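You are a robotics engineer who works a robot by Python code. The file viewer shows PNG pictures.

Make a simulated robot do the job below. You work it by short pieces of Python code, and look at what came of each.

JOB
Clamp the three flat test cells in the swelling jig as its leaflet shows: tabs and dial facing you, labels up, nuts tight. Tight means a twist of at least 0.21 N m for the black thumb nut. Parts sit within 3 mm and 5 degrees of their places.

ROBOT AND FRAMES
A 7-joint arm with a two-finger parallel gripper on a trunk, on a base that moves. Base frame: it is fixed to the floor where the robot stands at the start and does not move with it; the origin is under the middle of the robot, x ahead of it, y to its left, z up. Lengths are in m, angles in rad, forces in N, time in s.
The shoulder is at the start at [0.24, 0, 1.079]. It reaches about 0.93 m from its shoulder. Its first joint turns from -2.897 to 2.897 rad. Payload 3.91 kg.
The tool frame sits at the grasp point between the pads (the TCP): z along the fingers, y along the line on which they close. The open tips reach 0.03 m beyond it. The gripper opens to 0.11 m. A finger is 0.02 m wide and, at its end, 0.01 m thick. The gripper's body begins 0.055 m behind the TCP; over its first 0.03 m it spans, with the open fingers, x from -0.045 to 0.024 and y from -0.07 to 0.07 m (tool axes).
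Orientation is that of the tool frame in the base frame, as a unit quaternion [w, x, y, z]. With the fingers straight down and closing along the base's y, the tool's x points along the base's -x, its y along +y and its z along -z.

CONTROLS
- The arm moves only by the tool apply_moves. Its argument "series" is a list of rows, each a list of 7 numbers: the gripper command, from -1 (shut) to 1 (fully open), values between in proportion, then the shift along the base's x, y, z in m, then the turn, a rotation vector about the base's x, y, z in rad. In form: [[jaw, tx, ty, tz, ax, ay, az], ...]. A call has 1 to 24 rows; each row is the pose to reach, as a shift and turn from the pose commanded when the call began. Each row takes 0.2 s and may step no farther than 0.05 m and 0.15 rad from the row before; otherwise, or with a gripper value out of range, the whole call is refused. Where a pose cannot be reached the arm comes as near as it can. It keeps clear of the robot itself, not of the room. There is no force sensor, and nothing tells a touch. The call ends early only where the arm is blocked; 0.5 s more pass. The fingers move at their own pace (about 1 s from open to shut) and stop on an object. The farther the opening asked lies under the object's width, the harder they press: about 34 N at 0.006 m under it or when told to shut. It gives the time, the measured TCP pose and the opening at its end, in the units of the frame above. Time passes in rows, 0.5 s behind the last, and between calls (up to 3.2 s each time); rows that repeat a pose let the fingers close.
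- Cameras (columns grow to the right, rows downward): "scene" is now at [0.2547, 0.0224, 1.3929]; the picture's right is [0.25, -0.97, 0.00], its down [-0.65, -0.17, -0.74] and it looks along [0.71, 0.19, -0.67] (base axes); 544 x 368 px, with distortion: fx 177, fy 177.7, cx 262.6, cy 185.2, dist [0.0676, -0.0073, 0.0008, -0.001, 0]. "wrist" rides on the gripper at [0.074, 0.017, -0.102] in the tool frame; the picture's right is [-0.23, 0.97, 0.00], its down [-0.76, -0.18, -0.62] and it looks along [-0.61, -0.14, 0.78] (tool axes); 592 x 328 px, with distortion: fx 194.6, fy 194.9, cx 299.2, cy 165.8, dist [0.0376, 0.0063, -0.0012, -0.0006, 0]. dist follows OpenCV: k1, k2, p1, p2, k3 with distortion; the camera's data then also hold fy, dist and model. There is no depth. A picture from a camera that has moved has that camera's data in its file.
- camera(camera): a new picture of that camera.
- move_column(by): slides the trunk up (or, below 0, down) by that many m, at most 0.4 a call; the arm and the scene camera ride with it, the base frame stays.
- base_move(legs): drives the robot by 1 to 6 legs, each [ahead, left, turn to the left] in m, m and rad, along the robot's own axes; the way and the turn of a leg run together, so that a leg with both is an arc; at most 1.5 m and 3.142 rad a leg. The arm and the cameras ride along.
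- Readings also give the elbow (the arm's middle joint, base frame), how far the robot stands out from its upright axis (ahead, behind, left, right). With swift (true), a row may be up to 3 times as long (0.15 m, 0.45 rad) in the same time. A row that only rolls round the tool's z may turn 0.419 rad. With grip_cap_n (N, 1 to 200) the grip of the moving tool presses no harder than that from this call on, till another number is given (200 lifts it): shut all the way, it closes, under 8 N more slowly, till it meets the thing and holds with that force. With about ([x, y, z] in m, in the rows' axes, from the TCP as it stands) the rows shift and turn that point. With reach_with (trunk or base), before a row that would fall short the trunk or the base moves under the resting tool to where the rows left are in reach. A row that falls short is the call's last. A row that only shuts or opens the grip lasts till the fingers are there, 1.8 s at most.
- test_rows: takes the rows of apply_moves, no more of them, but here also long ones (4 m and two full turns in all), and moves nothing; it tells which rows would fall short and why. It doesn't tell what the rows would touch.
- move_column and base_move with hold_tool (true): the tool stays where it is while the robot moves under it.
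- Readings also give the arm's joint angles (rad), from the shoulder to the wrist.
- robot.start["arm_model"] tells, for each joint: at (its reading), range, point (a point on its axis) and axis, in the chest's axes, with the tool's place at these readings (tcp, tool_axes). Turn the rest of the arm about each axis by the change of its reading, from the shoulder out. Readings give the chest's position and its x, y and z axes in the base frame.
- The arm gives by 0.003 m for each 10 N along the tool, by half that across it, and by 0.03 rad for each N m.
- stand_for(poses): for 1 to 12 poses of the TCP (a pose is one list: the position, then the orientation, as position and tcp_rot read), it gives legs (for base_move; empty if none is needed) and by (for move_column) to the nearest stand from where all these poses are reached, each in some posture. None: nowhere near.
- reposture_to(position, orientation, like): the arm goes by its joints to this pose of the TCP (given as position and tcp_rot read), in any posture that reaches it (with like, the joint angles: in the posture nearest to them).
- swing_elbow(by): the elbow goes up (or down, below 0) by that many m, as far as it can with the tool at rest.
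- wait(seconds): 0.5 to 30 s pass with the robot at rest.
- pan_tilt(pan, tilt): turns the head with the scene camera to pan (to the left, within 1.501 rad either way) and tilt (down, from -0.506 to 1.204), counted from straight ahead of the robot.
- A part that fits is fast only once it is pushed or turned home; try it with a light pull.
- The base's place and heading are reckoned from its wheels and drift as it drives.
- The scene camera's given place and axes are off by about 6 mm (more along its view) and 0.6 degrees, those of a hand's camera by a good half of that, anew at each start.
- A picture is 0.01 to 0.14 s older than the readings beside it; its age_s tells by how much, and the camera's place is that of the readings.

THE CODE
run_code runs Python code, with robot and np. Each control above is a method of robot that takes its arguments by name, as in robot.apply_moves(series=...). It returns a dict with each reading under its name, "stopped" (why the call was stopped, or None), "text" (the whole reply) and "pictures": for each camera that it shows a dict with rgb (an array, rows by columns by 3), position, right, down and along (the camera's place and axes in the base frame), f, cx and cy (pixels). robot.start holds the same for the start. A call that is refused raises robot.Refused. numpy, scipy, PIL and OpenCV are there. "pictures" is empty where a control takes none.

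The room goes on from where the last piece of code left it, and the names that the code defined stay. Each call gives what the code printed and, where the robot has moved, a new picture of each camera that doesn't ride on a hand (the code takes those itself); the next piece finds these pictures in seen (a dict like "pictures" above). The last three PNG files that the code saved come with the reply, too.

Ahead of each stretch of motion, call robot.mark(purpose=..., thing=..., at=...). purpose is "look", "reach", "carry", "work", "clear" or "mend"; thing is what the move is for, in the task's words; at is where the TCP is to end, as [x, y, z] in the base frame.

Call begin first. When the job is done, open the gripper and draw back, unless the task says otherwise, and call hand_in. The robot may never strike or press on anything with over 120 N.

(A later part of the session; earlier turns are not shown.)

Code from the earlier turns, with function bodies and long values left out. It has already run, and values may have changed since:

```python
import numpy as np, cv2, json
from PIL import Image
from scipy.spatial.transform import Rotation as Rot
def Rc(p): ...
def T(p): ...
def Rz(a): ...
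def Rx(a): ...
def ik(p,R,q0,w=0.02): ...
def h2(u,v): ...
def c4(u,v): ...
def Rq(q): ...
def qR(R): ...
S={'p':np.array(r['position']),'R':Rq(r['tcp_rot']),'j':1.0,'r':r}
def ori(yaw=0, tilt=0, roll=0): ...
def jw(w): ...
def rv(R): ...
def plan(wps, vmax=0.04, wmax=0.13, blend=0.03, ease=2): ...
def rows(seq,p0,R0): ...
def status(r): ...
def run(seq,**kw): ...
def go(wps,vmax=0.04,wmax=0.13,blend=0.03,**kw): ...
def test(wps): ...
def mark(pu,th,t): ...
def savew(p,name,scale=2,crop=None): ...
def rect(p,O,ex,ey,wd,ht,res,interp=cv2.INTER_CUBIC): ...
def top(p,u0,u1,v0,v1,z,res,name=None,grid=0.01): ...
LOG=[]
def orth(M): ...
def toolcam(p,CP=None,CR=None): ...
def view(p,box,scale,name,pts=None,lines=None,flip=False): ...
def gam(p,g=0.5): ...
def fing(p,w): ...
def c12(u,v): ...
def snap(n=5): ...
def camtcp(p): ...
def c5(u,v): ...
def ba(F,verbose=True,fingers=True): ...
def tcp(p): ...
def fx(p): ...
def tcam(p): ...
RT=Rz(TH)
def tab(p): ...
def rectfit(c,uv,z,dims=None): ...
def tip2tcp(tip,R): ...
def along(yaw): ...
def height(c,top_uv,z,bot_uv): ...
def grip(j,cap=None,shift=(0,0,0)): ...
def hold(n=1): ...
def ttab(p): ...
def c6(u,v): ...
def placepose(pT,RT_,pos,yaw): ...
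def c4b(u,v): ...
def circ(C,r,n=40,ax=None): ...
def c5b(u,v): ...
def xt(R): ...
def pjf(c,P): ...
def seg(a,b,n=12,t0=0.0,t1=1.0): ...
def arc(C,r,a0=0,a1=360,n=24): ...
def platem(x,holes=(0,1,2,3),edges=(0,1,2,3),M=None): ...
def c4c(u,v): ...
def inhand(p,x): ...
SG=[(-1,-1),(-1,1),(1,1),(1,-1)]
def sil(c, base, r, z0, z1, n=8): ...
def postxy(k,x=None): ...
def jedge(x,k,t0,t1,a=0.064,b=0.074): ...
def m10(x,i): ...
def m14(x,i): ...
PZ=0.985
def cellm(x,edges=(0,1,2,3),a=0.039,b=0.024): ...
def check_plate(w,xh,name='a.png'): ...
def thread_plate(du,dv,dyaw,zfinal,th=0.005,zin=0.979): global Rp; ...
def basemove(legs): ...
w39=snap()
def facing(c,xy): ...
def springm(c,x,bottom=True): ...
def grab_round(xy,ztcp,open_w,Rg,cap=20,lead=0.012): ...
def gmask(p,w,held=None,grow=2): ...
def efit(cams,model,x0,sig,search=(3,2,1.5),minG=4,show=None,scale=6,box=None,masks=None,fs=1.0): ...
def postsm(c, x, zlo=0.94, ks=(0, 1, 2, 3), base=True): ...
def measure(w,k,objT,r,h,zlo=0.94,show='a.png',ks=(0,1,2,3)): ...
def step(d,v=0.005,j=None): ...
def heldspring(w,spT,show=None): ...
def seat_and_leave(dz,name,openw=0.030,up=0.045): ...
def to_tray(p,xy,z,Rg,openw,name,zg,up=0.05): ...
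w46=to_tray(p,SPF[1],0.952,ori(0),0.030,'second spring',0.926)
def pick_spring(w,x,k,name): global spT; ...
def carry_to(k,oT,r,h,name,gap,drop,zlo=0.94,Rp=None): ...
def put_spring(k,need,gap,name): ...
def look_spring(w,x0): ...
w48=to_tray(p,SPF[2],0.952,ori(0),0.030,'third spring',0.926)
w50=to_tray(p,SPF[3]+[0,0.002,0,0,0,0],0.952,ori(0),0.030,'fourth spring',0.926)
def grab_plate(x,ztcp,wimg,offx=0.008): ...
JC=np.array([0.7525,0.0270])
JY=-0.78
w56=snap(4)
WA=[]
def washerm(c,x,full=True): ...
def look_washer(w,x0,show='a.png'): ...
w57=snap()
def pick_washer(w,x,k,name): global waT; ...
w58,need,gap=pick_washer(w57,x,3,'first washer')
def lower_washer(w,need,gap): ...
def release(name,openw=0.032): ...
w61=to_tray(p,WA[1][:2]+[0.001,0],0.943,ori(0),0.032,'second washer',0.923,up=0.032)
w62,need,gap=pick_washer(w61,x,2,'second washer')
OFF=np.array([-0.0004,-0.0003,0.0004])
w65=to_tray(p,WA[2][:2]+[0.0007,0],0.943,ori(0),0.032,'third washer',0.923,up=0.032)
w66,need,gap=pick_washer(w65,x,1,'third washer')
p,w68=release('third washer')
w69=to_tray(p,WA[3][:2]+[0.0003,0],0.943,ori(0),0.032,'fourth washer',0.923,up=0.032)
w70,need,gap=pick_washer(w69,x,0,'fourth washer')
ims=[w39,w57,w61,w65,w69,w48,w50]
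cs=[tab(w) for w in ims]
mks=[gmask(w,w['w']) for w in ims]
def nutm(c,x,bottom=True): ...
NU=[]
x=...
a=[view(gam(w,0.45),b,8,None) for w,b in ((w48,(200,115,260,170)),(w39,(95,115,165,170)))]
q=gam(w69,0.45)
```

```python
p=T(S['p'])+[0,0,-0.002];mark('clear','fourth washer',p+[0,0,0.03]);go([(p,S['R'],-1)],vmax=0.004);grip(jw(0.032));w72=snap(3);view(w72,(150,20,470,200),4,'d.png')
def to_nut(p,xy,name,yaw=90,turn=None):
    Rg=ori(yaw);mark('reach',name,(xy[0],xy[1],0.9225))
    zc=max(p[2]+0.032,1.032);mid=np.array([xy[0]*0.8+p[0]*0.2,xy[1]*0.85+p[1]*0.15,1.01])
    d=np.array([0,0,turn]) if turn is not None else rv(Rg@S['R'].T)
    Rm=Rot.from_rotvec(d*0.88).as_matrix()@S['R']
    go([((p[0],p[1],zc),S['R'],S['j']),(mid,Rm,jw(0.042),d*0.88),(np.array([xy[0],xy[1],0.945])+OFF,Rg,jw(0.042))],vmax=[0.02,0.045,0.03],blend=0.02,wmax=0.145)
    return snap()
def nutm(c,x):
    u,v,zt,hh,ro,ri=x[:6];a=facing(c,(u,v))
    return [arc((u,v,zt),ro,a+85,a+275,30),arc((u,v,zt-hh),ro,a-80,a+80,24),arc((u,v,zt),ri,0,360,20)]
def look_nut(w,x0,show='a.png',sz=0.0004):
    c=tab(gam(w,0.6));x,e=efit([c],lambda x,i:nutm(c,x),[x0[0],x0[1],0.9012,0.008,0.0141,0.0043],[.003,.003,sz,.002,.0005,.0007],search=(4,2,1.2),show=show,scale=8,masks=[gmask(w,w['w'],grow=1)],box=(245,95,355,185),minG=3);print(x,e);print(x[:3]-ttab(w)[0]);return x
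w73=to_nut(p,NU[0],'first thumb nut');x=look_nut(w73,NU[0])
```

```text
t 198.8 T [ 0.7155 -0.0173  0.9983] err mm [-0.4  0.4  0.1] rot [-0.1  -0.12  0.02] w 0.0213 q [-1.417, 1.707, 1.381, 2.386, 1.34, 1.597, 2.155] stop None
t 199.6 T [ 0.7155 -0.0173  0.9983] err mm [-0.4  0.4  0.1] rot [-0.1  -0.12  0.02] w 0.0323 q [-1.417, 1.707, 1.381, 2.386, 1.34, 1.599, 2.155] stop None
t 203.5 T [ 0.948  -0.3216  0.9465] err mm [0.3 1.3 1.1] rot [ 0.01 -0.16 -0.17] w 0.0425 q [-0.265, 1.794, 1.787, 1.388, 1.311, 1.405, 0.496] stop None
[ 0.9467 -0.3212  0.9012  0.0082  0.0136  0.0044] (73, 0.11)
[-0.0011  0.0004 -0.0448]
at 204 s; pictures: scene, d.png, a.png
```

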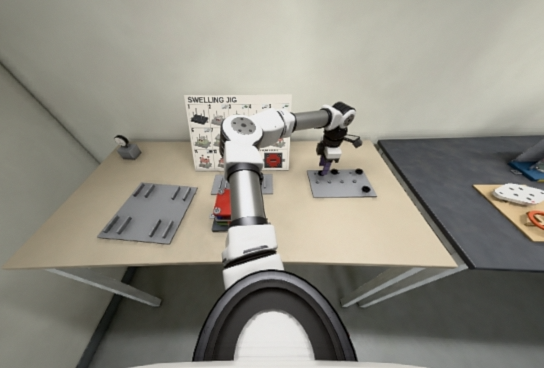

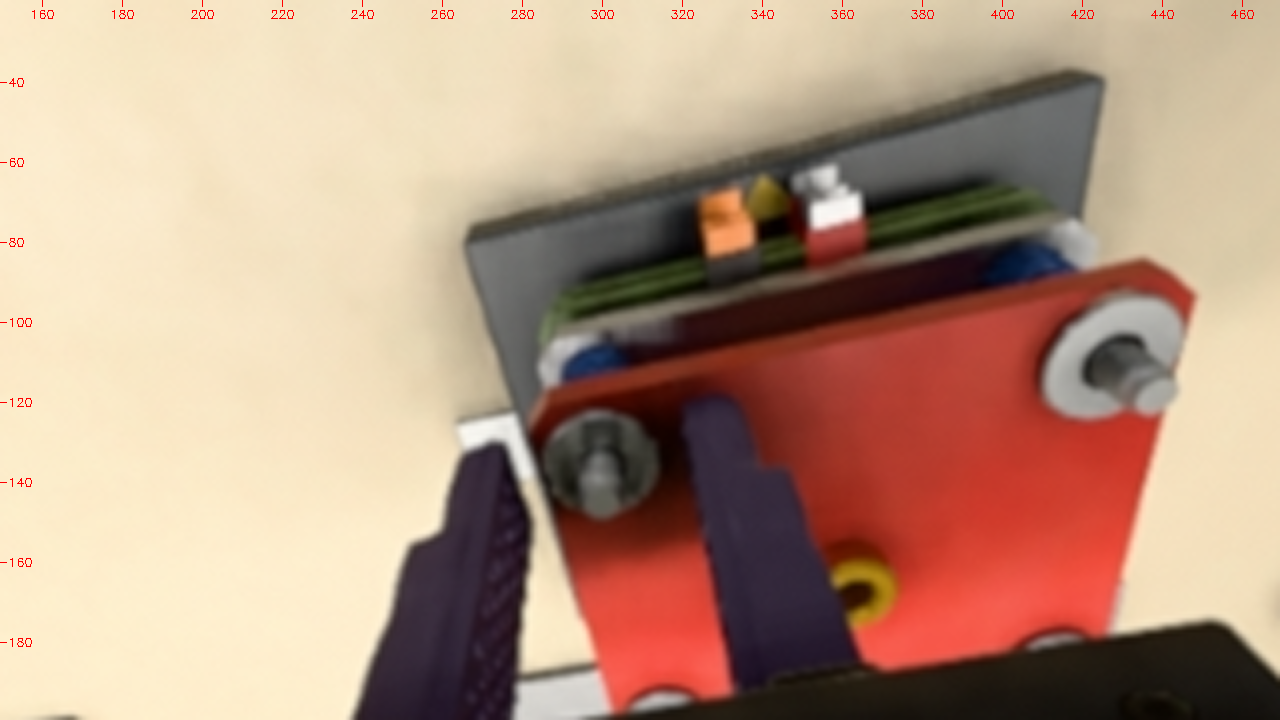

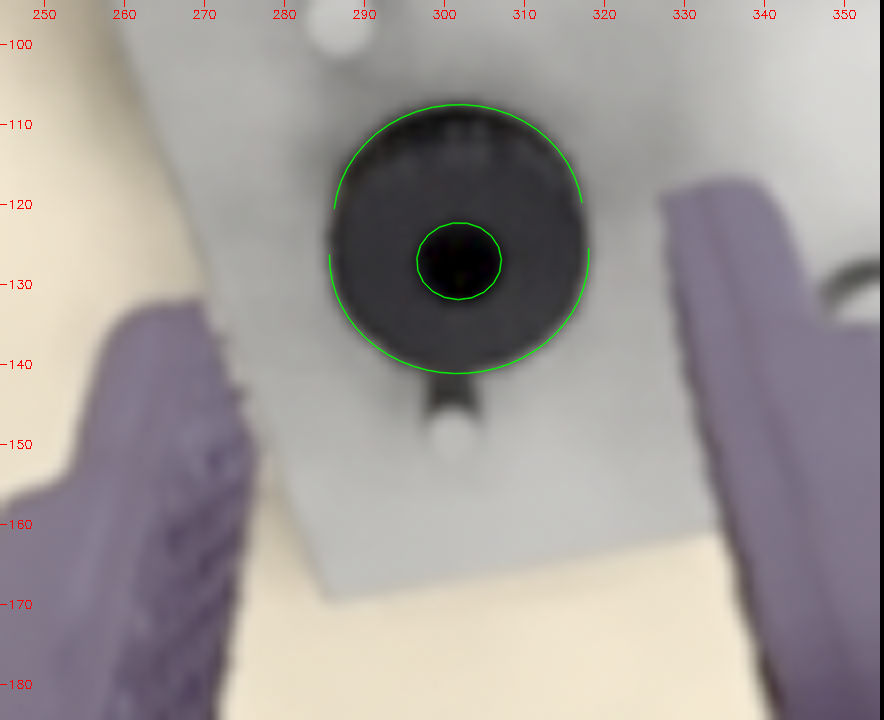

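```python
def grab_nut(w,x,cap=25):
    global nuT
    d=np.array([x[0],x[1],0.9212])-ttab(w)[0];p=T(S['p'])+d
    go([(p+[0,0,0.012],S['R'],jw(0.040)),(p,S['R'],jw(0.040))],vmax=[0.012,0.007])
    grip(-1,cap)
    w=snap(4);c=tab(gam(w,0.6));t,R=ttab(w);x=x.copy()
    x,e=efit([c],lambda x,i:nutm(c,x),x,[.003,.003,.0002,.0005,.0003,.0003],search=(3,2,1.2),masks=[gmask(w,w['w'],grow=1)],show='b.png',scale=8,box=(255,100,345,185),minG=3);print(x,e)
    nuT=R.T@(x[:3]-t);print('in hand',nuT,w['w']);assert 0.022<w['w']<0.031;return w
w74=grab_nut(w73,x)
```

```text
t 204.6 T [ 0.9461 -0.3218  0.9208] err mm [-0.6  0.8  0.2] rot [ 0.09 -0.07 -0.17] w 0.0402 q [-0.26, 1.763, 1.813, 1.398, 1.339, 1.37, 0.483] stop None
t 206.0 T [ 0.9463 -0.3217  0.9208] err mm [-0.4  0.8  0.2] rot [ 0.1  -0.24 -0.17] w 0.0266 q [-0.26, 1.763, 1.813, 1.396, 1.339, 1.37, 0.483] stop None
[ 0.9459 -0.3211  0.9012  0.0084  0.0136  0.0045] (51, 0.19)
in hand [-0.0015  0.0001  0.0195] 0.0266
at 206 s; pictures: scene, b.png
```

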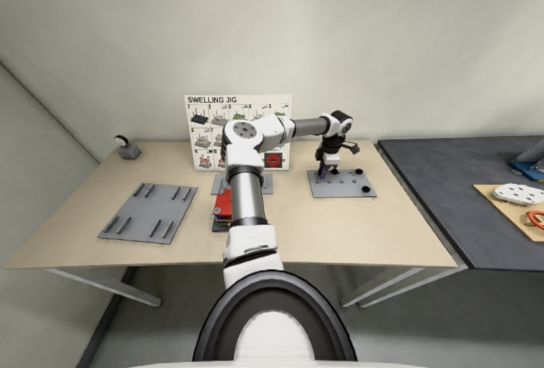

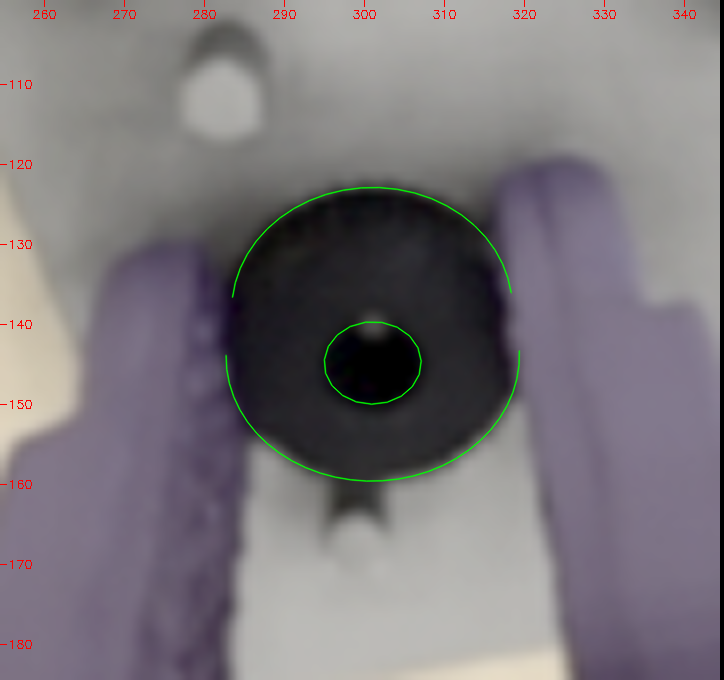

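```python
for ims,k in (([w39,w46,w57,w61,w65,w69,w73],0),([w57,w73],0),([w61,w65,w69,w73],1),([w39,w46,w48,w65,w69,w50],3)):
    cs=[tab(w) for w in ims];mks=[gmask(w,w['w']) for w in ims]
    x,e=efit(cs,lambda x,i:nutm(cs[i],x)[:2],[NU[k][0],NU[k][1],0.902,0.008,0.014,0.0043],[.003,.003,.003,.003,.001,.0001],masks=mks,search=(3,2,1.5),fs=2,show='a%d.png'%k,scale=4);print(k,x,e,efit.sd)
```

```text
0 [ 0.9468 -0.322   0.9023  0.0082  0.0138  0.0043] (250, 0.2) [0.0001 0.0001 0.0002 0.0003 0.0001 0.0001]
0 [ 0.9467 -0.3217  0.9019  0.0081  0.0138  0.0043] (88, 0.1) [0.0001 0.0001 0.0003 0.0005 0.0001 0.0001]
1 [ 0.9541 -0.3777  0.9029  0.008   0.0137  0.0043] (148, 0.33) [0.0001 0.0001 0.0002 0.0003 0.0001 0.0001]
3 [ 0.8562 -0.4707  0.9011  0.0077  0.0141  0.0043] (318, 0.21) [0.     0.0001 0.0001 0.0002 0.     0.0001]
at 206 s; pictures: a0.png, a1.png, a3.png
```

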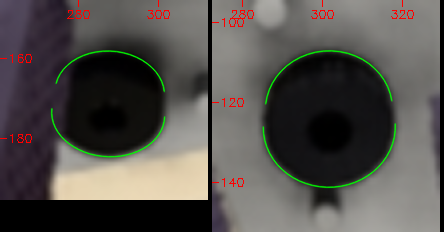

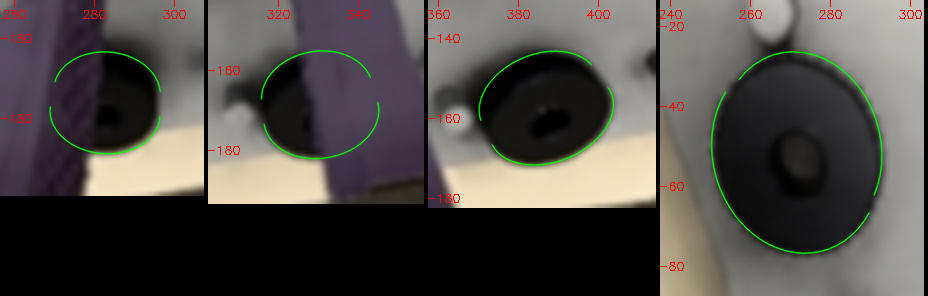

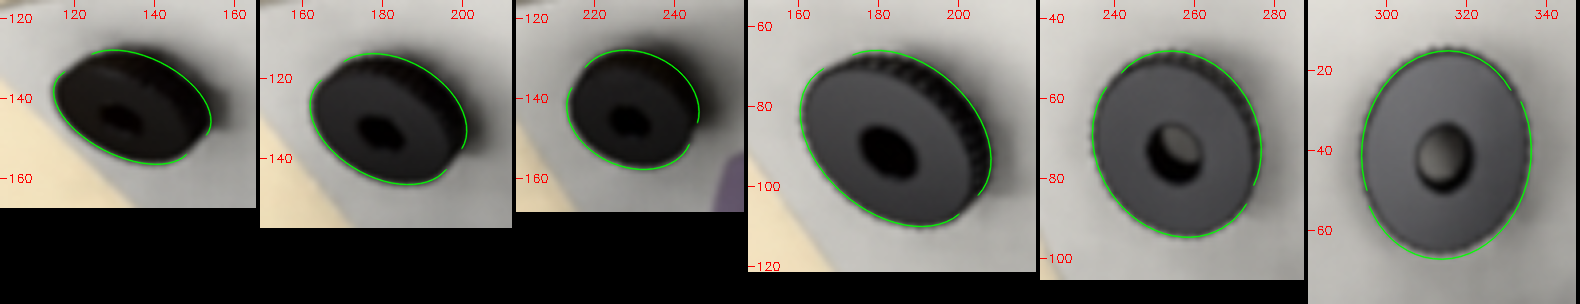

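```python
NH=0.0167;NZ=0.9017
def nut_in_hand(w,x):
    c=tab(w);t,R=ttab(w)
    x,e=efit([c],lambda x,i:nutm(c,x)[:2],[x[0],x[1],NZ,0.008,0.0139,0.0043],[.003,.003,.0001,.0002,.0002,.0001],search=(3,2,1.2),masks=[gmask(w,w['w'],grow=1)],minG=3)
    return R.T@(x[:3]-t)
nuT=nut_in_hand(w74,x);print(nuT)
def carry_nut(k,name,yaw0,yaw1,gap=0.006):
    Rp=ori(yaw1);pp=postxy(k)+[0,0,PZ+gap+NH]-(RT.T@Rp)@nuT+OFF
    g=T(S['p']);mark('carry',name,pp-[0,0,0.008]);a=np.radians(yaw1-yaw0);zc=pp[2]+0.014
    go([(g+[0,0,0.03],S['R'],-1),((0.75*g[0]+0.25*pp[0],0.75*g[1]+0.25*pp[1],zc-0.02),ori(yaw0+0.3*(yaw1-yaw0)),-1,[0,0,0.3*a]),(pp+[0.002,-0.02,0.012],ori(yaw0+0.97*(yaw1-yaw0)),-1,[0,0,0.67*a]),(pp,Rp,-1)],vmax=[0.025,0.045,0.04,0.012],wmax=0.147,blend=0.02)
    w=snap(4);need,gap=measure(w,k,nuT,0.0142,NH,0.972);return w,need,gap
w75,need,gap=carry_nut(3,'first thumb nut',90,285)
savew(w75,'w.png',2)
```

```text
numpy/_core/fromnumeric.py:3860: RuntimeWarning: Mean of empty slice.
  return _methods._mean(a, axis=axis, dtype=dtype,
numpy/_core/_methods.py:144: RuntimeWarning: invalid value encountered in scalar divide
  ret = ret.dtype.type(ret / rcount)
[0.1483 0.0895 0.0188]
t 212.1 T [ 0.7449 -0.1972  1.0369] err mm [  3.4 -12.   10. ] rot [-0.23  0.28 -5.12] w 0.0266 q [-0.894, 2.164, 1.508, 2.225, 1.044, 1.265, -3.011] stop None
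Traceback (most recent call last):
  File "code79", line 12, in carry_nut
    w=snap(4);need,gap=measure(w,k,nuT,0.0142,NH,0.972);return w,need,gap
                       ~~~~~~~^^^^^^^^^^^^^^^^^^^^^^^^^
  File "code55", line 5, in measure
    xj,e=efit([c],lambda x,i:postsm(c,x,zlo,ks),[JC[0],JC[1],0,JY],[.002,.002,.001,.3],search=(4,2,1.5),masks=[mk],show=show,scale=4,box=(150,0,470,200))
         ~~~~^^^^^^^^^^^^^^^^^^^^^^^^^^^^^^^^^^^^^^^^^^^^^^^^^^^^^^^^^^^^^^^^^^^^^^^^^^^^^^^^^^^^^^^^^^^^^^^^^^^^^^^^^^^^^^^^^^^^^^^^^^^^^^^^^^^^^^^^^^^^
  File "code54", line 37, in efit
    outs.append(view(c,b,scale,None,lines=cv))
                ~~~~^^^^^^^^^^^^^^^^^^^^^^^^^
  File "code11", line 14, in view
    for a,b in zip(L[:-1],L[1:]): cv2.line(im,f(a),f(b),(0,255,0),1,cv2.LINE_AA,4)
                                  ~~~~~~~~^^^^^^^^^^^^^^^^^^^^^^^^^^^^^^^^^^^^^^^^
cv2.error: OpenCV(4.12.0) :-1: error: (-5:Bad argument) in function 'line'
> Overload resolution failed:
>  - Can't parse 'pt2'. Sequence item with index 1 has a wrong type
>  - Can't parse 'pt2'. Sequence item with index 1 has a wrong type
at 212 s; pictures: scene
```

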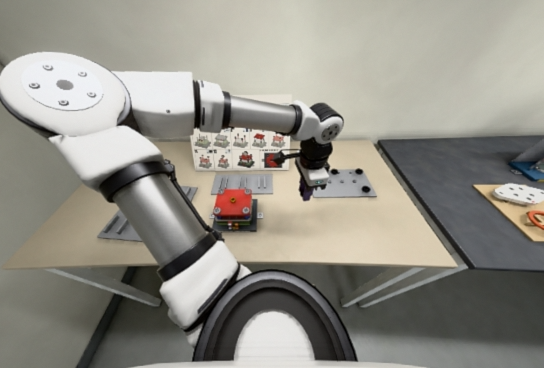

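```python
print(S['r']['text'])
nuT=nut_in_hand(w74,[0.9459,-0.3211]);print(nuT)
w75=LOG[-1];c=tab(w75);t,R=ttab(w75);print(t,np.degrees(rv(RT@R@ori(0).T)))
view(gam(w75,0.6),(255,100,345,185),8,'b.png',lines=[pjf(c,l) for l in nutm(c,np.r_[t+R@nuT,0.008,0.014,0.0043])]);
```

```text
time: 212.1
position: [0.7672, -0.0716, 1.0369]
tcp_rot: [-0.001, 0.578, 0.816, -0.003]
gripper_width: 0.0266
joint angles: [-0.894, 2.164, 1.508, 2.225, 1.044, 1.265, -3.011]
elbow: [0.5853, 0.2276, 1.3333]
out of reach, approached as far as the arm can: row 4 (row 4: joint 2, 7 at its end (1 is at the shoulder); short by 0.01 m and 0.07 rad)
joints allow a turn about the tool's z of: [6.109, 0.0]
trunk travel left (down, up): [-0.645, 0.037]
robot x, y, heading: [0.1714, -0.0518, 0.167]
stands out: [0.645, 0.34, 0.34, 0.34]
chest position: [0.3097, -0.0328, 1.1298]
chest axes: [[0.9861, 0.1659, 0.0002], [-0.1659, 0.9861, 0.0002], [-0.0002, -0.0002, 1.0]]
head pan, tilt: [0.0, 0.848]
[-0.001   0.0001  0.019 ]
[ 0.7445 -0.1969  1.0365] [ -0.2783  -0.0205 -80.1867]
at 212 s; pictures: b.png
```

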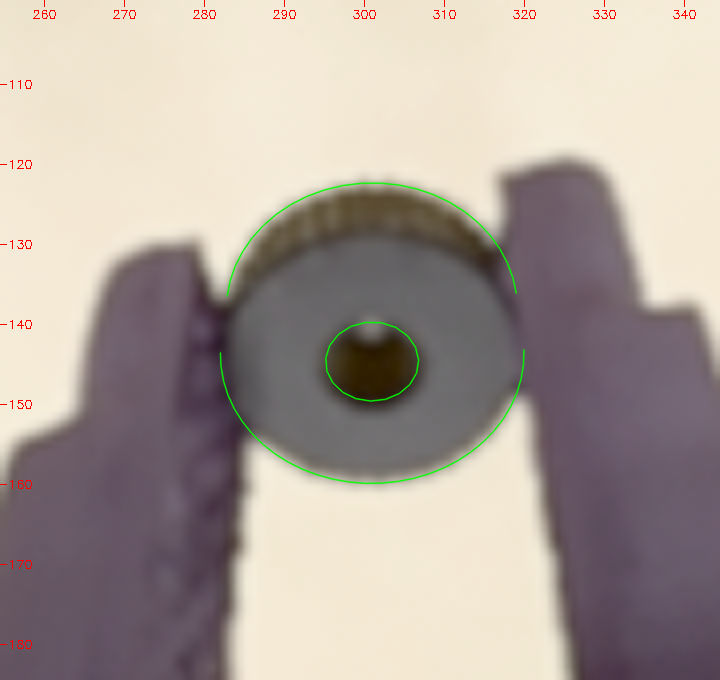

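```python
def run(seq,**kw):
    while seq:
        n=min(24,len(seq))
        part,seq=seq[:n],seq[n:]
        rw=rows(part,S['p'],S['R'])
        for i in range(1,len(rw)):   # keep the turn vector continuous past half a turn
            a=np.array(rw[i][4:]);b=np.array(rw[i-1][4:]);na=np.linalg.norm(a)
            if na>1e-6:
                cand=[a*(1+2*np.pi*m/na) for m in(-2,-1,0,1)];rw[i][4:]=list(map(float,min(cand,key=lambda c:np.linalg.norm(c-b))))
            elif np.linalg.norm(b)>3: rw[i][4:]=list(map(float,b/np.linalg.norm(b)*2*np.pi))
        r=robot.apply_moves(series=rw,**kw)
        S.update(p=part[-1][0].copy(),R=part[-1][1].copy(),j=part[-1][2],r=r)
        if r['stopped'] or 'out of reach' in r['text']:
            status(r);print(r['text']);S.update(p=np.array(r['position']),R=Rq(r['tcp_rot']));raise RuntimeError('stopped')
    status(r);return r
t,R=tcp(w75);S['p']=t.copy();S['R']=ori(279.8)
Rp=ori(268);pp=postxy(3)+[0,0,PZ+0.022+NH]-(RT.T@Rp)@nuT
mark('mend','first thumb nut',pp-[0,0,0.024])
go([(pp,Rp,-1)])
w76=snap(4);need,gap=measure(w76,3,nuT,0.0142,NH,0.972)
print(S['r']['text'])
```

```text
t 213.8 T [ 0.7907 -0.0163  1.0416] err mm [ 0.9  1.2 -1.1] rot [-0.52  0.45  0.37] w 0.0266 q [-1.272, 1.852, 1.396, 2.11, 1.229, 1.569, -2.403] stop None
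jig [ 0.7518  0.0262 -0.0003 -0.7439] (49, 0.33) need mm [-1.85 -0.5 ] gap mm 21.1
time: 213.8
position: [0.7826, 0.1144, 1.0416]
tcp_rot: [0.0, 0.657, 0.754, -0.006]
gripper_width: 0.0266
joint angles: [-1.272, 1.852, 1.396, 2.11, 1.229, 1.569, -2.403]
elbow: [0.4869, 0.321, 1.2371]
joints allow a turn about the tool's z of: [5.411, -0.524]
trunk travel left (down, up): [-0.645, 0.037]
robot x, y, heading: [0.1714, -0.0519, 0.167]
stands out: [0.69, 0.34, 0.393, 0.34]
chest position: [0.3099, -0.0327, 1.1299]
chest axes: [[0.9861, 0.166, -0.0001], [-0.166, 0.9861, 0.0001], [0.0001, -0.0001, 1.0]]
head pan, tilt: [0.0, 0.848]
at 214 s; pictures: scene, a.png
```

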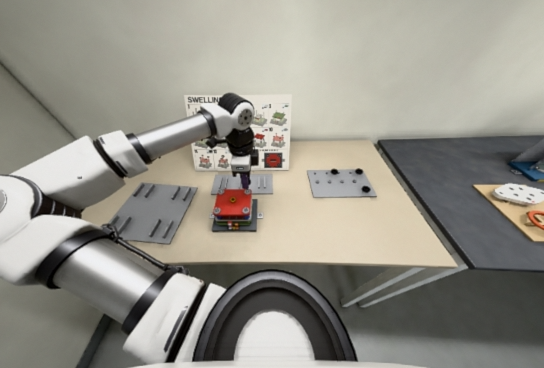

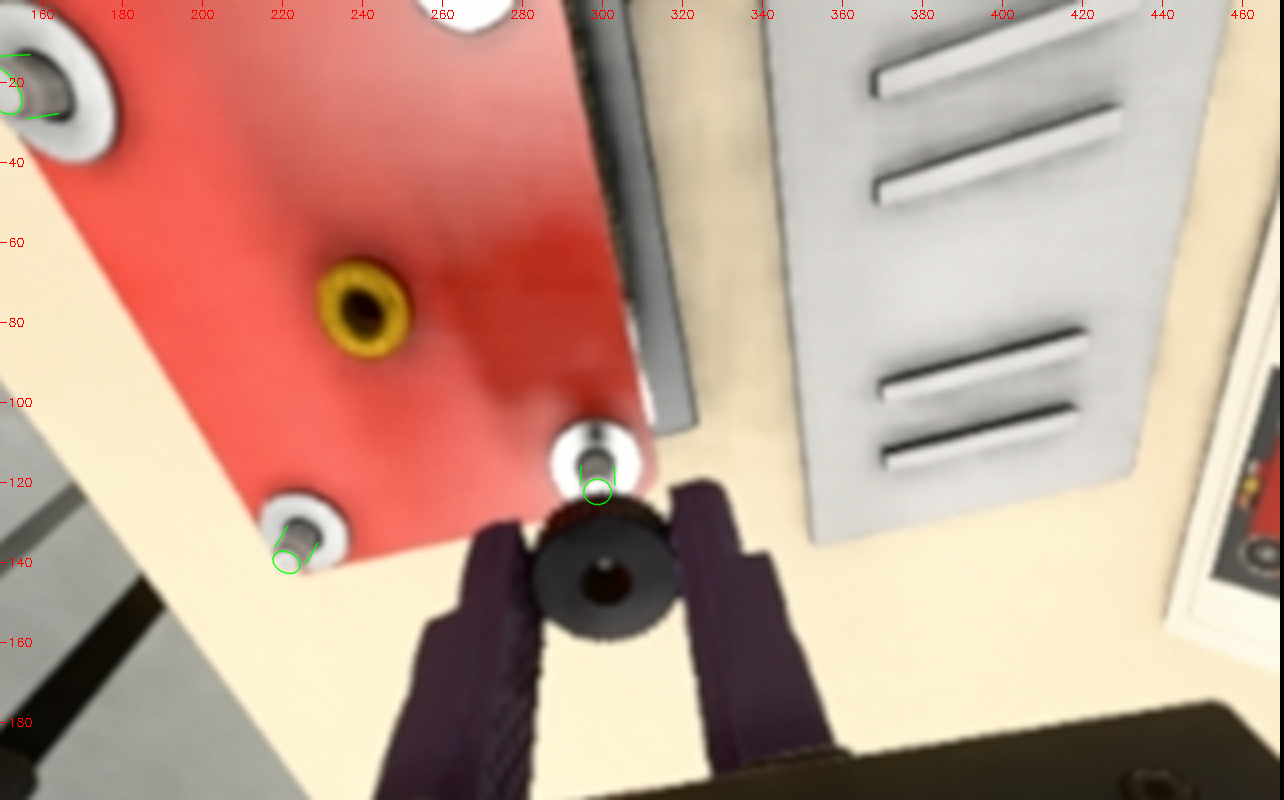

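```python
t,R=tcp(w76);S['p']=t.copy();S['R']=R.copy();OFF=np.zeros(3)
Rp=ori(283);tt,Rt=ttab(w76);b=tt+Rt@(nuT+[0,0,NH])
pp=b+[need[0],need[1],-gap+0.004]-(RT.T@Rp)@(nuT+[0,0,NH])
mark('carry','first thumb nut',pp-[0,0,0.006])
go([(pp,Rp,-1)],vmax=0.008)
w77=snap(4);need,gap=measure(w77,3,nuT,0.0142,NH,0.972)
```

```text
t 215.0 T [ 0.789  -0.0177  1.0261] err mm [0.1 0.7 1.6] rot [-0.25  0.45 -0.07] w 0.0266 q [-1.276, 1.861, 1.445, 2.136, 1.251, 1.524, -2.665] stop None
jig [ 0.7517  0.0256  0.0002 -0.7715] (28, 0.32) need mm [ 0.77 -0.5 ] gap mm 4.3
at 215 s; pictures: scene, a.png
```

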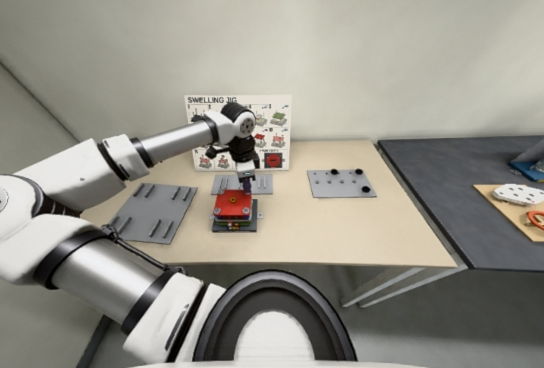

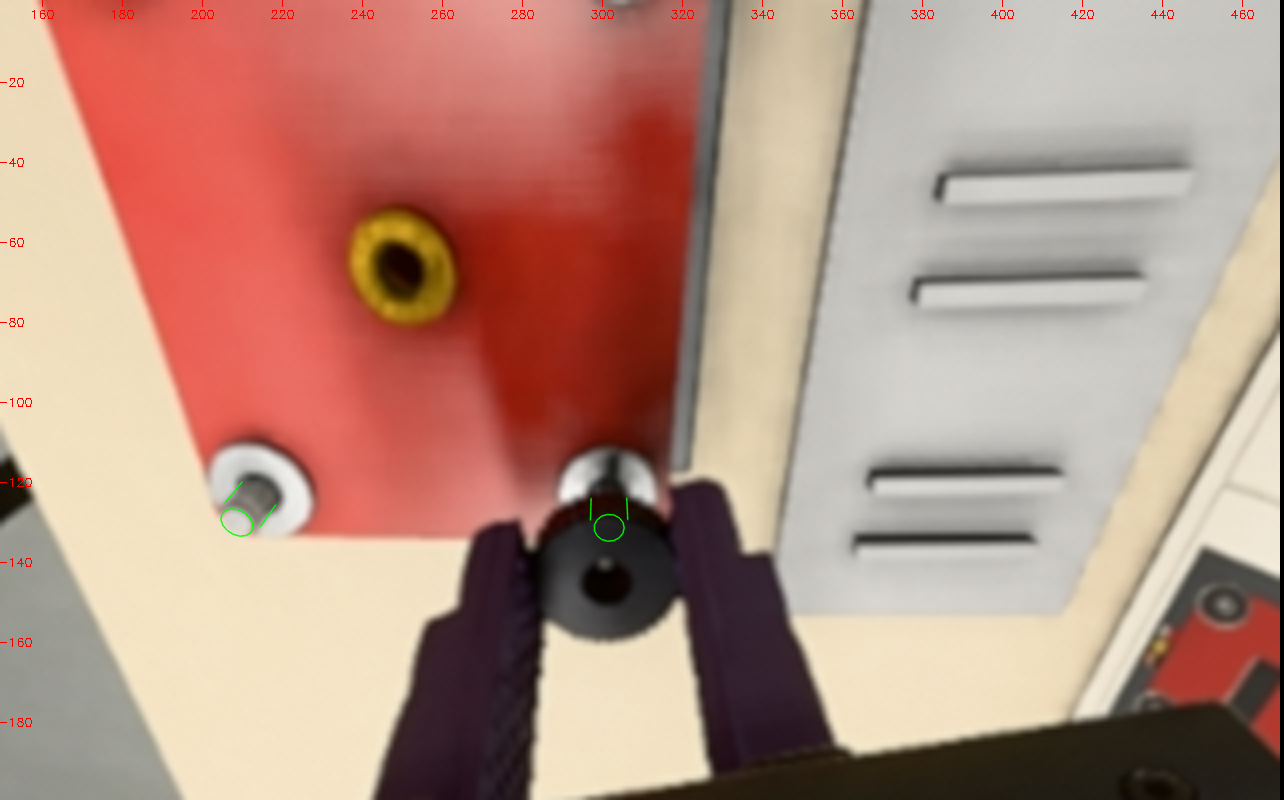

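```python
def redm(c,x,rp):
    # x: jig u,v,dz,yaw ; rp: plate du,dv,z,dyaw, bush z, ro, ri
    R=Rz(np.radians(x[3]));C=np.array([x[0],x[1],x[2]])+R@np.array([rp[0],rp[1],0]);R2=Rz(np.radians(x[3]+rp[3]));L=[]
    cp=R2.T@(np.array(c['position'])-C)
    for k in range(4):
        p,q=SG[k],SG[(k+1)%4];a=np.array([p[0]*0.051,p[1]*0.058,rp[2]]);b=np.array([q[0]*0.051,q[1]*0.058,rp[2]])
        m=(a+b)/2;n=np.array([m[0],m[1],0]);n/=np.linalg.norm(n)
        if (cp-m)@n<-0.004: L.append(seg(a,b,24,0.2,0.8)@R2.T+C)
    B=C+[0,0,rp[4]];f=facing(c,B)
    return L+[arc(B,rp[5],f+90,f+270,16),arc(B,rp[6],0,360,16)]
ims=[w56,w58,w62,w66,w70,w76];cs=[tab(w) for w in ims]
mks=[gmask(w56,0.11)]+[gmask(w,w['w'],(np.array([0,0,0.024]),0.012,0.004)) for w in ims[1:5]]+[gmask(w76,w76['w'],(nuT,0.0142,NH))]
def mm(y,i):
    x=np.r_[y[7+4*i:11+4*i]];return postsm(cs[i],x,0.972)+redm(cs[i],x,y[:7])
y,e=efit(cs,mm,[0.0003,-0.0005,0.968,0,0.976,0.009,0.0047]+[JC[0],JC[1],0,JY]*6,[.002,.002,.002,.5,.003,.001,.001]+[.001,.001,.001,.2]*6,masks=mks,search=(3,2,1.2));print(y[:7],e,efit.sd[:7]);print(y[7:].reshape(-1,4))
RP=y[:7].copy()
def measure(w,k,objT,r,h,zlo=0.972,show='a.png',ks=(0,1,2,3),extra=None):
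    c=tab(w);mk=gmask(w,w['w'],(objT,r,h))
    for kk in NUTS_ON:
        b=postxy(kk);m=np.zeros(mk.shape,np.uint8);P=np.r_[arc(b+[0,0,0.97],0.0155),arc(b+[0,0,0.992],0.0155)];q=(P-c['position'])@Rc(c)
        if q[:,2].min()>0.02: cv2.fillConvexPoly(m,cv2.convexHull(np.clip(pjf(c,P),-2000,2000).round().astype(np.int32)),1);mk=mk|(m>0)
    ks=[q for q in ks if q not in NUTS_ON]
    xj,e=efit([c],lambda x,i:postsm(c,x,zlo,ks)+redm(c,x,RP),[JC[0],JC[1],0,JY],[.002,.002,.001,.3],search=(4,2,1.2),masks=[mk],show=show,scale=3,box=(100,0,520,215))
    t,R=ttab(w);b=t+R@(objT+[0,0,h]);need=postxy(k,xj)[:2]-b[:2];measure.xj=xj
    print('jig',xj,e,'need mm',(need*1e3).round(2),'gap mm',round((b[2]-PZ-xj[2])*1e3,1),'tcp z',round(t[2]-xj[2],4));return need,b[2]-PZ-xj[2]
NUTS_ON=[]
need,gap=measure(w77,3,nuT,0.0142,NH)
```

```text
[ 0.0004 -0.0003  0.9675  0.0116  0.9778  0.008   0.0048] (715, 0.12) [0.0001 0.0001 0.0001 0.1064 0.0002 0.0001 0.0001]
[[ 0.7527  0.0276 -0.0006 -0.6534]
 [ 0.7516  0.0267 -0.0001 -0.7046]
 [ 0.7527  0.0272 -0.0001 -0.8249]
 [ 0.7528  0.027  -0.0003 -0.7995]
 [ 0.7523  0.0266 -0.0005 -0.7655]
 [ 0.7518  0.0264 -0.0006 -0.6724]]
jig [ 0.7519  0.0261  0.0004 -0.8937] (113, 0.18) need mm [ 0.85 -0.08] gap mm 4.1 tcp z 1.0248
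at 215 s; pictures: a.png
```

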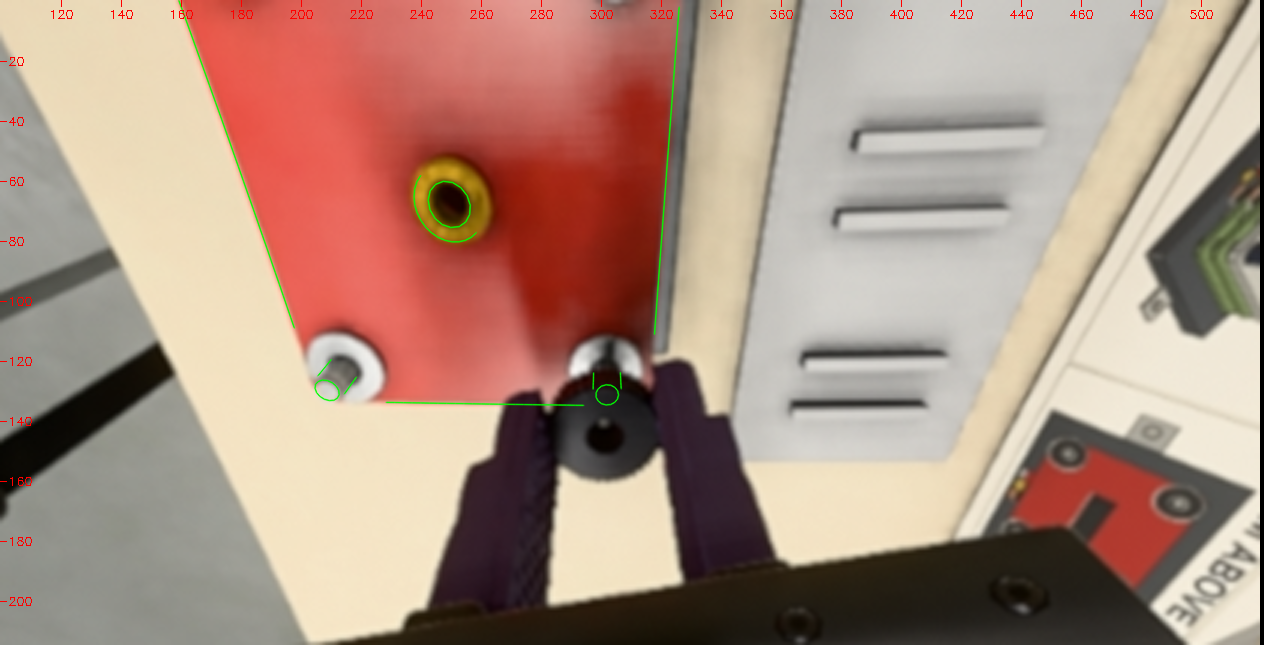

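```python
p0=T(S['p']);n=np.r_[need*0.9,0]
go([(p0+n+[0,0,-0.002],S['R'],-1),(p0+n+[0,0,-gap-0.005],S['R'],-1)],vmax=0.004,blend=0)
w78=snap(4);need,gap=measure(w78,3,nuT,0.0142,NH)
def shownut(w,name='b.png'):
    c=tab(w);t,R=ttab(w);view(gam(w,0.55),(255,100,345,185),7,name,lines=[pjf(c,l) for l in nutm(c,np.r_[t+R@nuT,0.008,0.014,0.0043])])
shownut(w78)
```

```text
t 216.3 T [ 0.7897 -0.0174  1.014 ] err mm [-0.   1.  -1.4] rot [-0.25  0.45 -0.07] w 0.0266 q [-1.272, 1.852, 1.468, 2.142, 1.272, 1.508, -2.669] stop None
jig [ 0.7526  0.0265 -0.0011 -0.8023] (114, 0.1) need mm [ 0.22 -0.09] gap mm -5.9 tcp z 1.0148
at 216 s; pictures: scene, a.png, b.png
```

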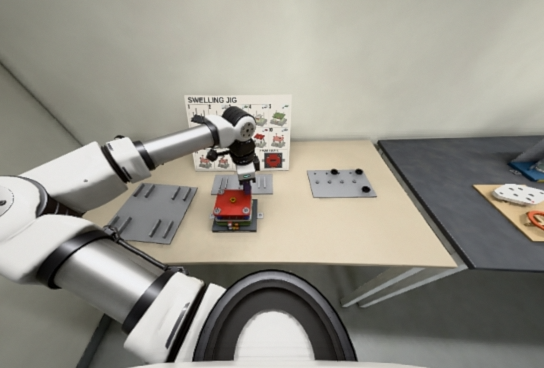

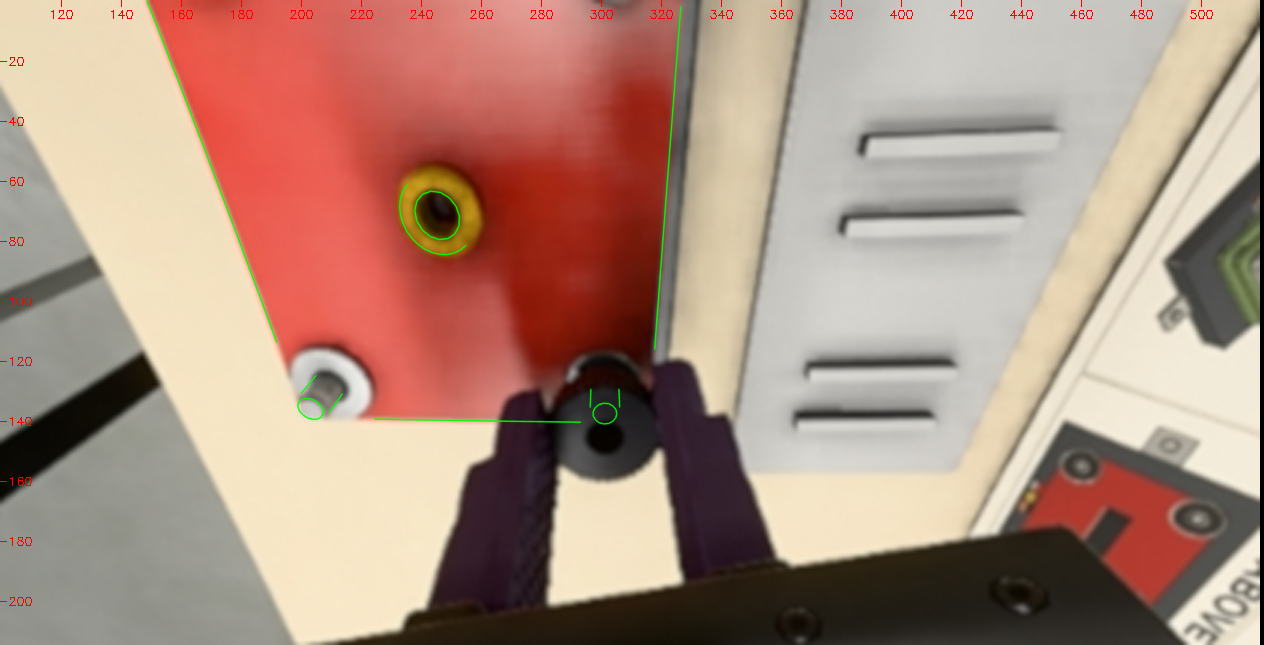

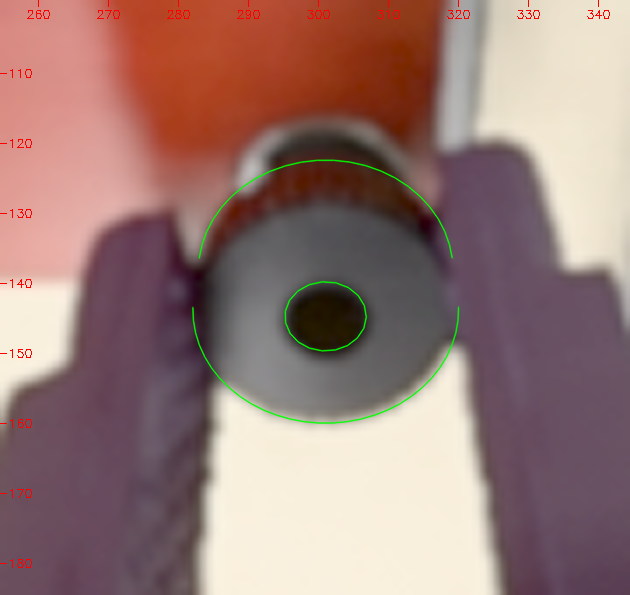

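```python
step([0.0001,0,-0.006],0.004)
w79=snap(4);need,gap=measure(w79,3,nuT,0.0142,NH);shownut(w79)
```

```text
t 217.1 T [ 0.789  -0.0179  1.0101] err mm [-0.8  0.5  0.7] rot [-0.22  0.29 -0.07] w 0.0266 q [-1.271, 1.847, 1.478, 2.145, 1.283, 1.501, -2.672] stop None
jig [ 0.7523  0.026  -0.0001 -0.8733] (112, 0.11) need mm [-0.14 -0.34] gap mm -10.8 tcp z 1.0099
at 217 s; pictures: scene, a.png, b.png
```

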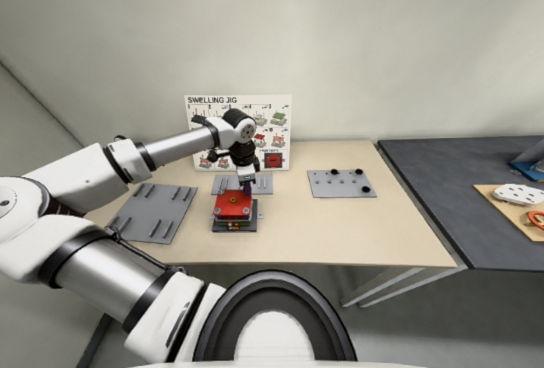

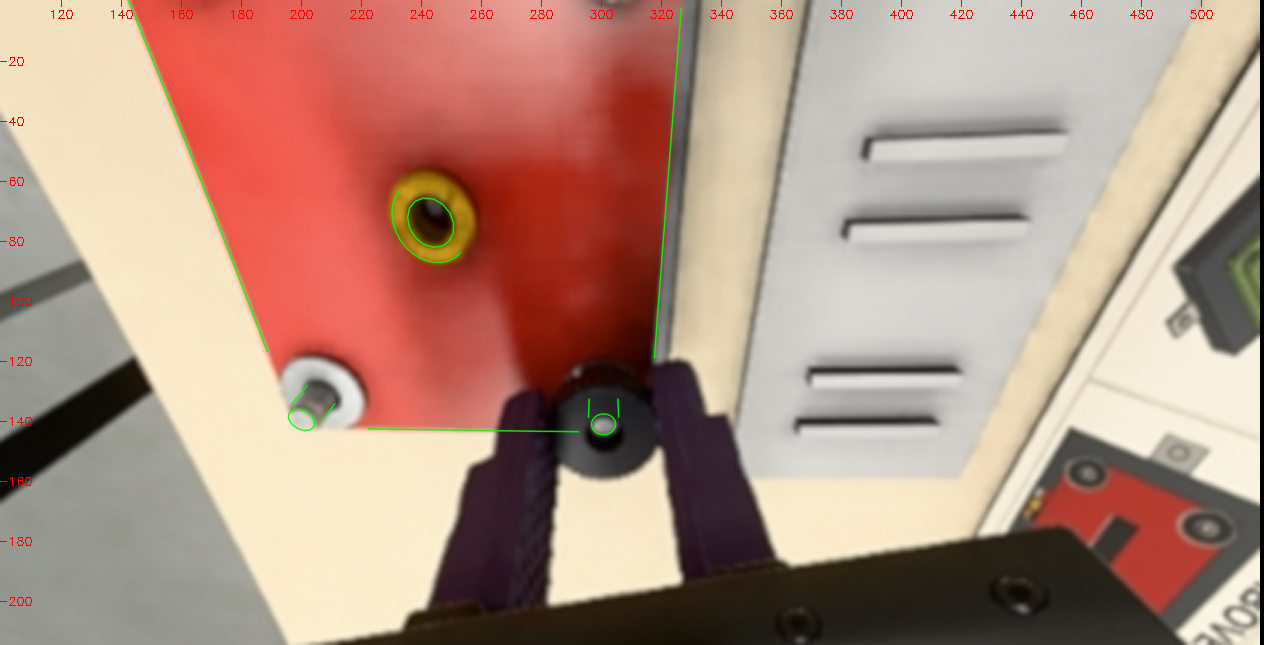

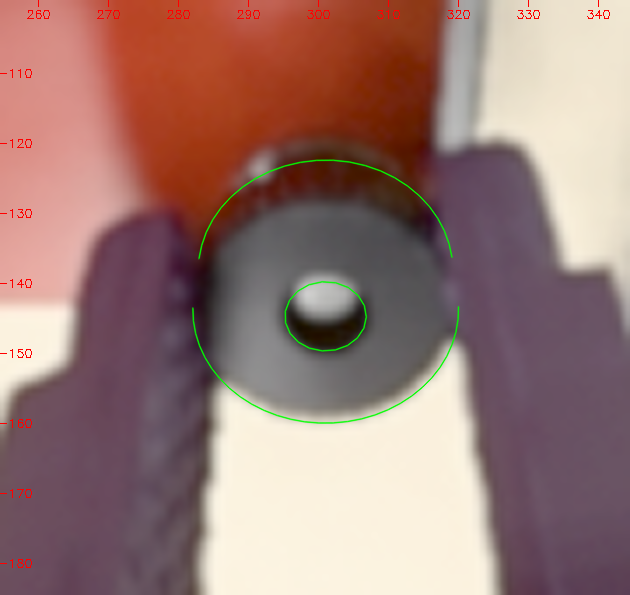

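```python
step([0,0,-0.003],0.004)
w80=snap(4);need,gap=measure(w80,3,nuT,0.0142,NH);shownut(w80)
```

```text
t 217.6 T [ 0.7889 -0.0178  1.0101] err mm [-0.9  0.6  3.7] rot [-0.16  0.38 -0.07] w 0.0266 q [-1.269, 1.847, 1.48, 2.145, 1.285, 1.501, -2.672] stop None
jig [ 0.7523  0.026  -0.0001 -0.8794] (112, 0.12) need mm [-0.14 -0.38] gap mm -10.8 tcp z 1.01
at 218 s; pictures: scene, a.png, b.png
```

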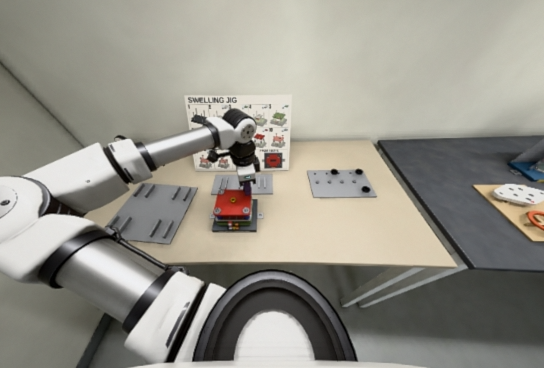

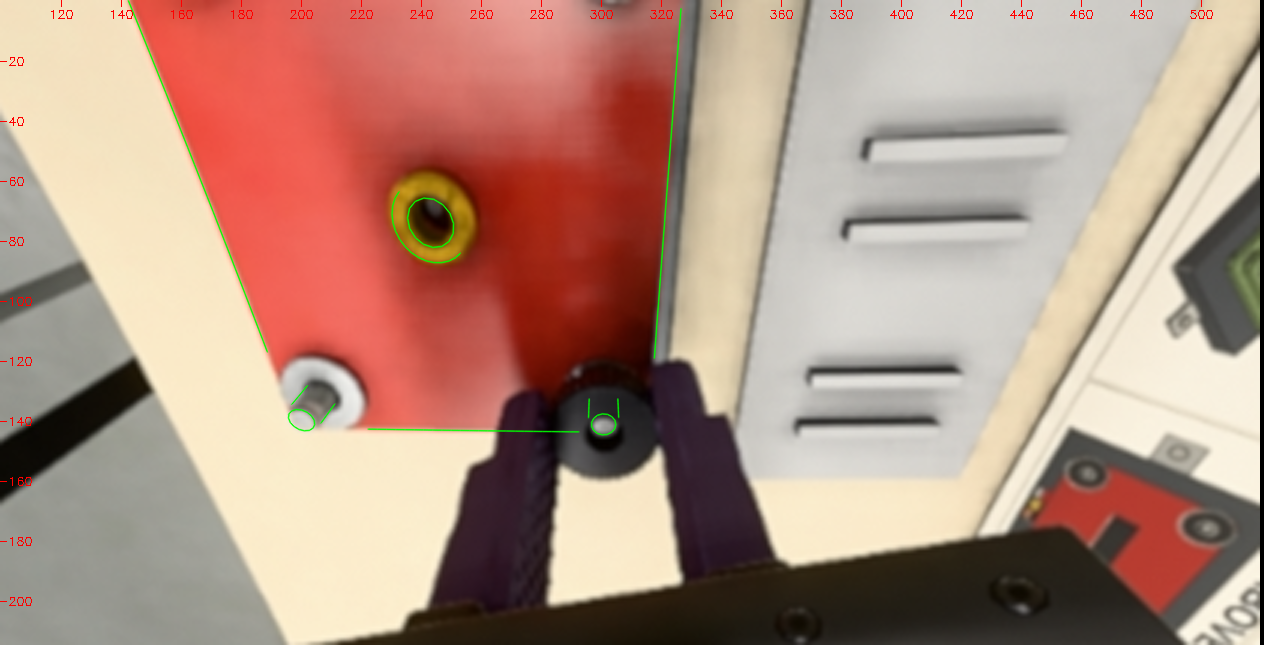

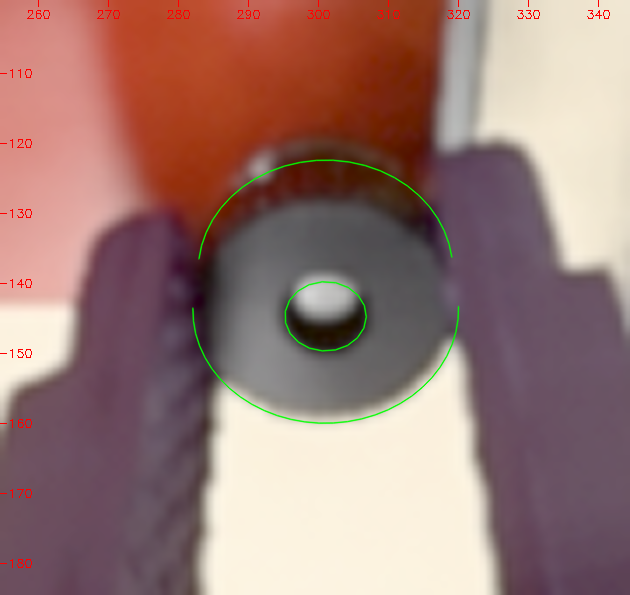

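```python
def roll(ang,j=None,wmax=0.36,dz=0.0,ecc=None,**kw):
    # ang>0: clockwise seen from above, about the tool's own z
    n=int(np.ceil(abs(ang)/wmax))+1;v=np.ones(n);v[0]=0.5;v[-1]=0.5;s=np.cumsum(v)/v.sum()
    j=S['j'] if j is None else j;seq=[]
    for f in s:
        R=S['R']@Rz(ang*f);p=S['p']+[0,0,dz*f]
        if ecc is not None: p=p+S['R']@ecc-R@ecc
        seq.append((p,R,j))
    return run(seq,**kw)
mark('work','first thumb nut',T(S['p']))
try: roll(5.25,ecc=np.array([-0.0007,0,0]))
except robot.Refused as ex:
    print('refused',ex);roll(5.25)
w81=snap(4);need,gap=measure(w81,3,nuT,0.0142,NH);shownut(w81)
```

```text
t 221.2 T [ 0.7895 -0.0186  1.0068] err mm [0.2 0.3 0.4] rot [-0.23  0.02 -0.19] w 0.0254 q [-1.246, 1.648, 1.377, 2.15, 1.395, 1.688, 2.534] stop None
jig [ 0.7527  0.0267 -0.0006 -0.5675] (122, 0.11) need mm [-0.28  0.37] gap mm -13.4 tcp z 1.0074
at 221 s; pictures: scene, a.png, b.png
```

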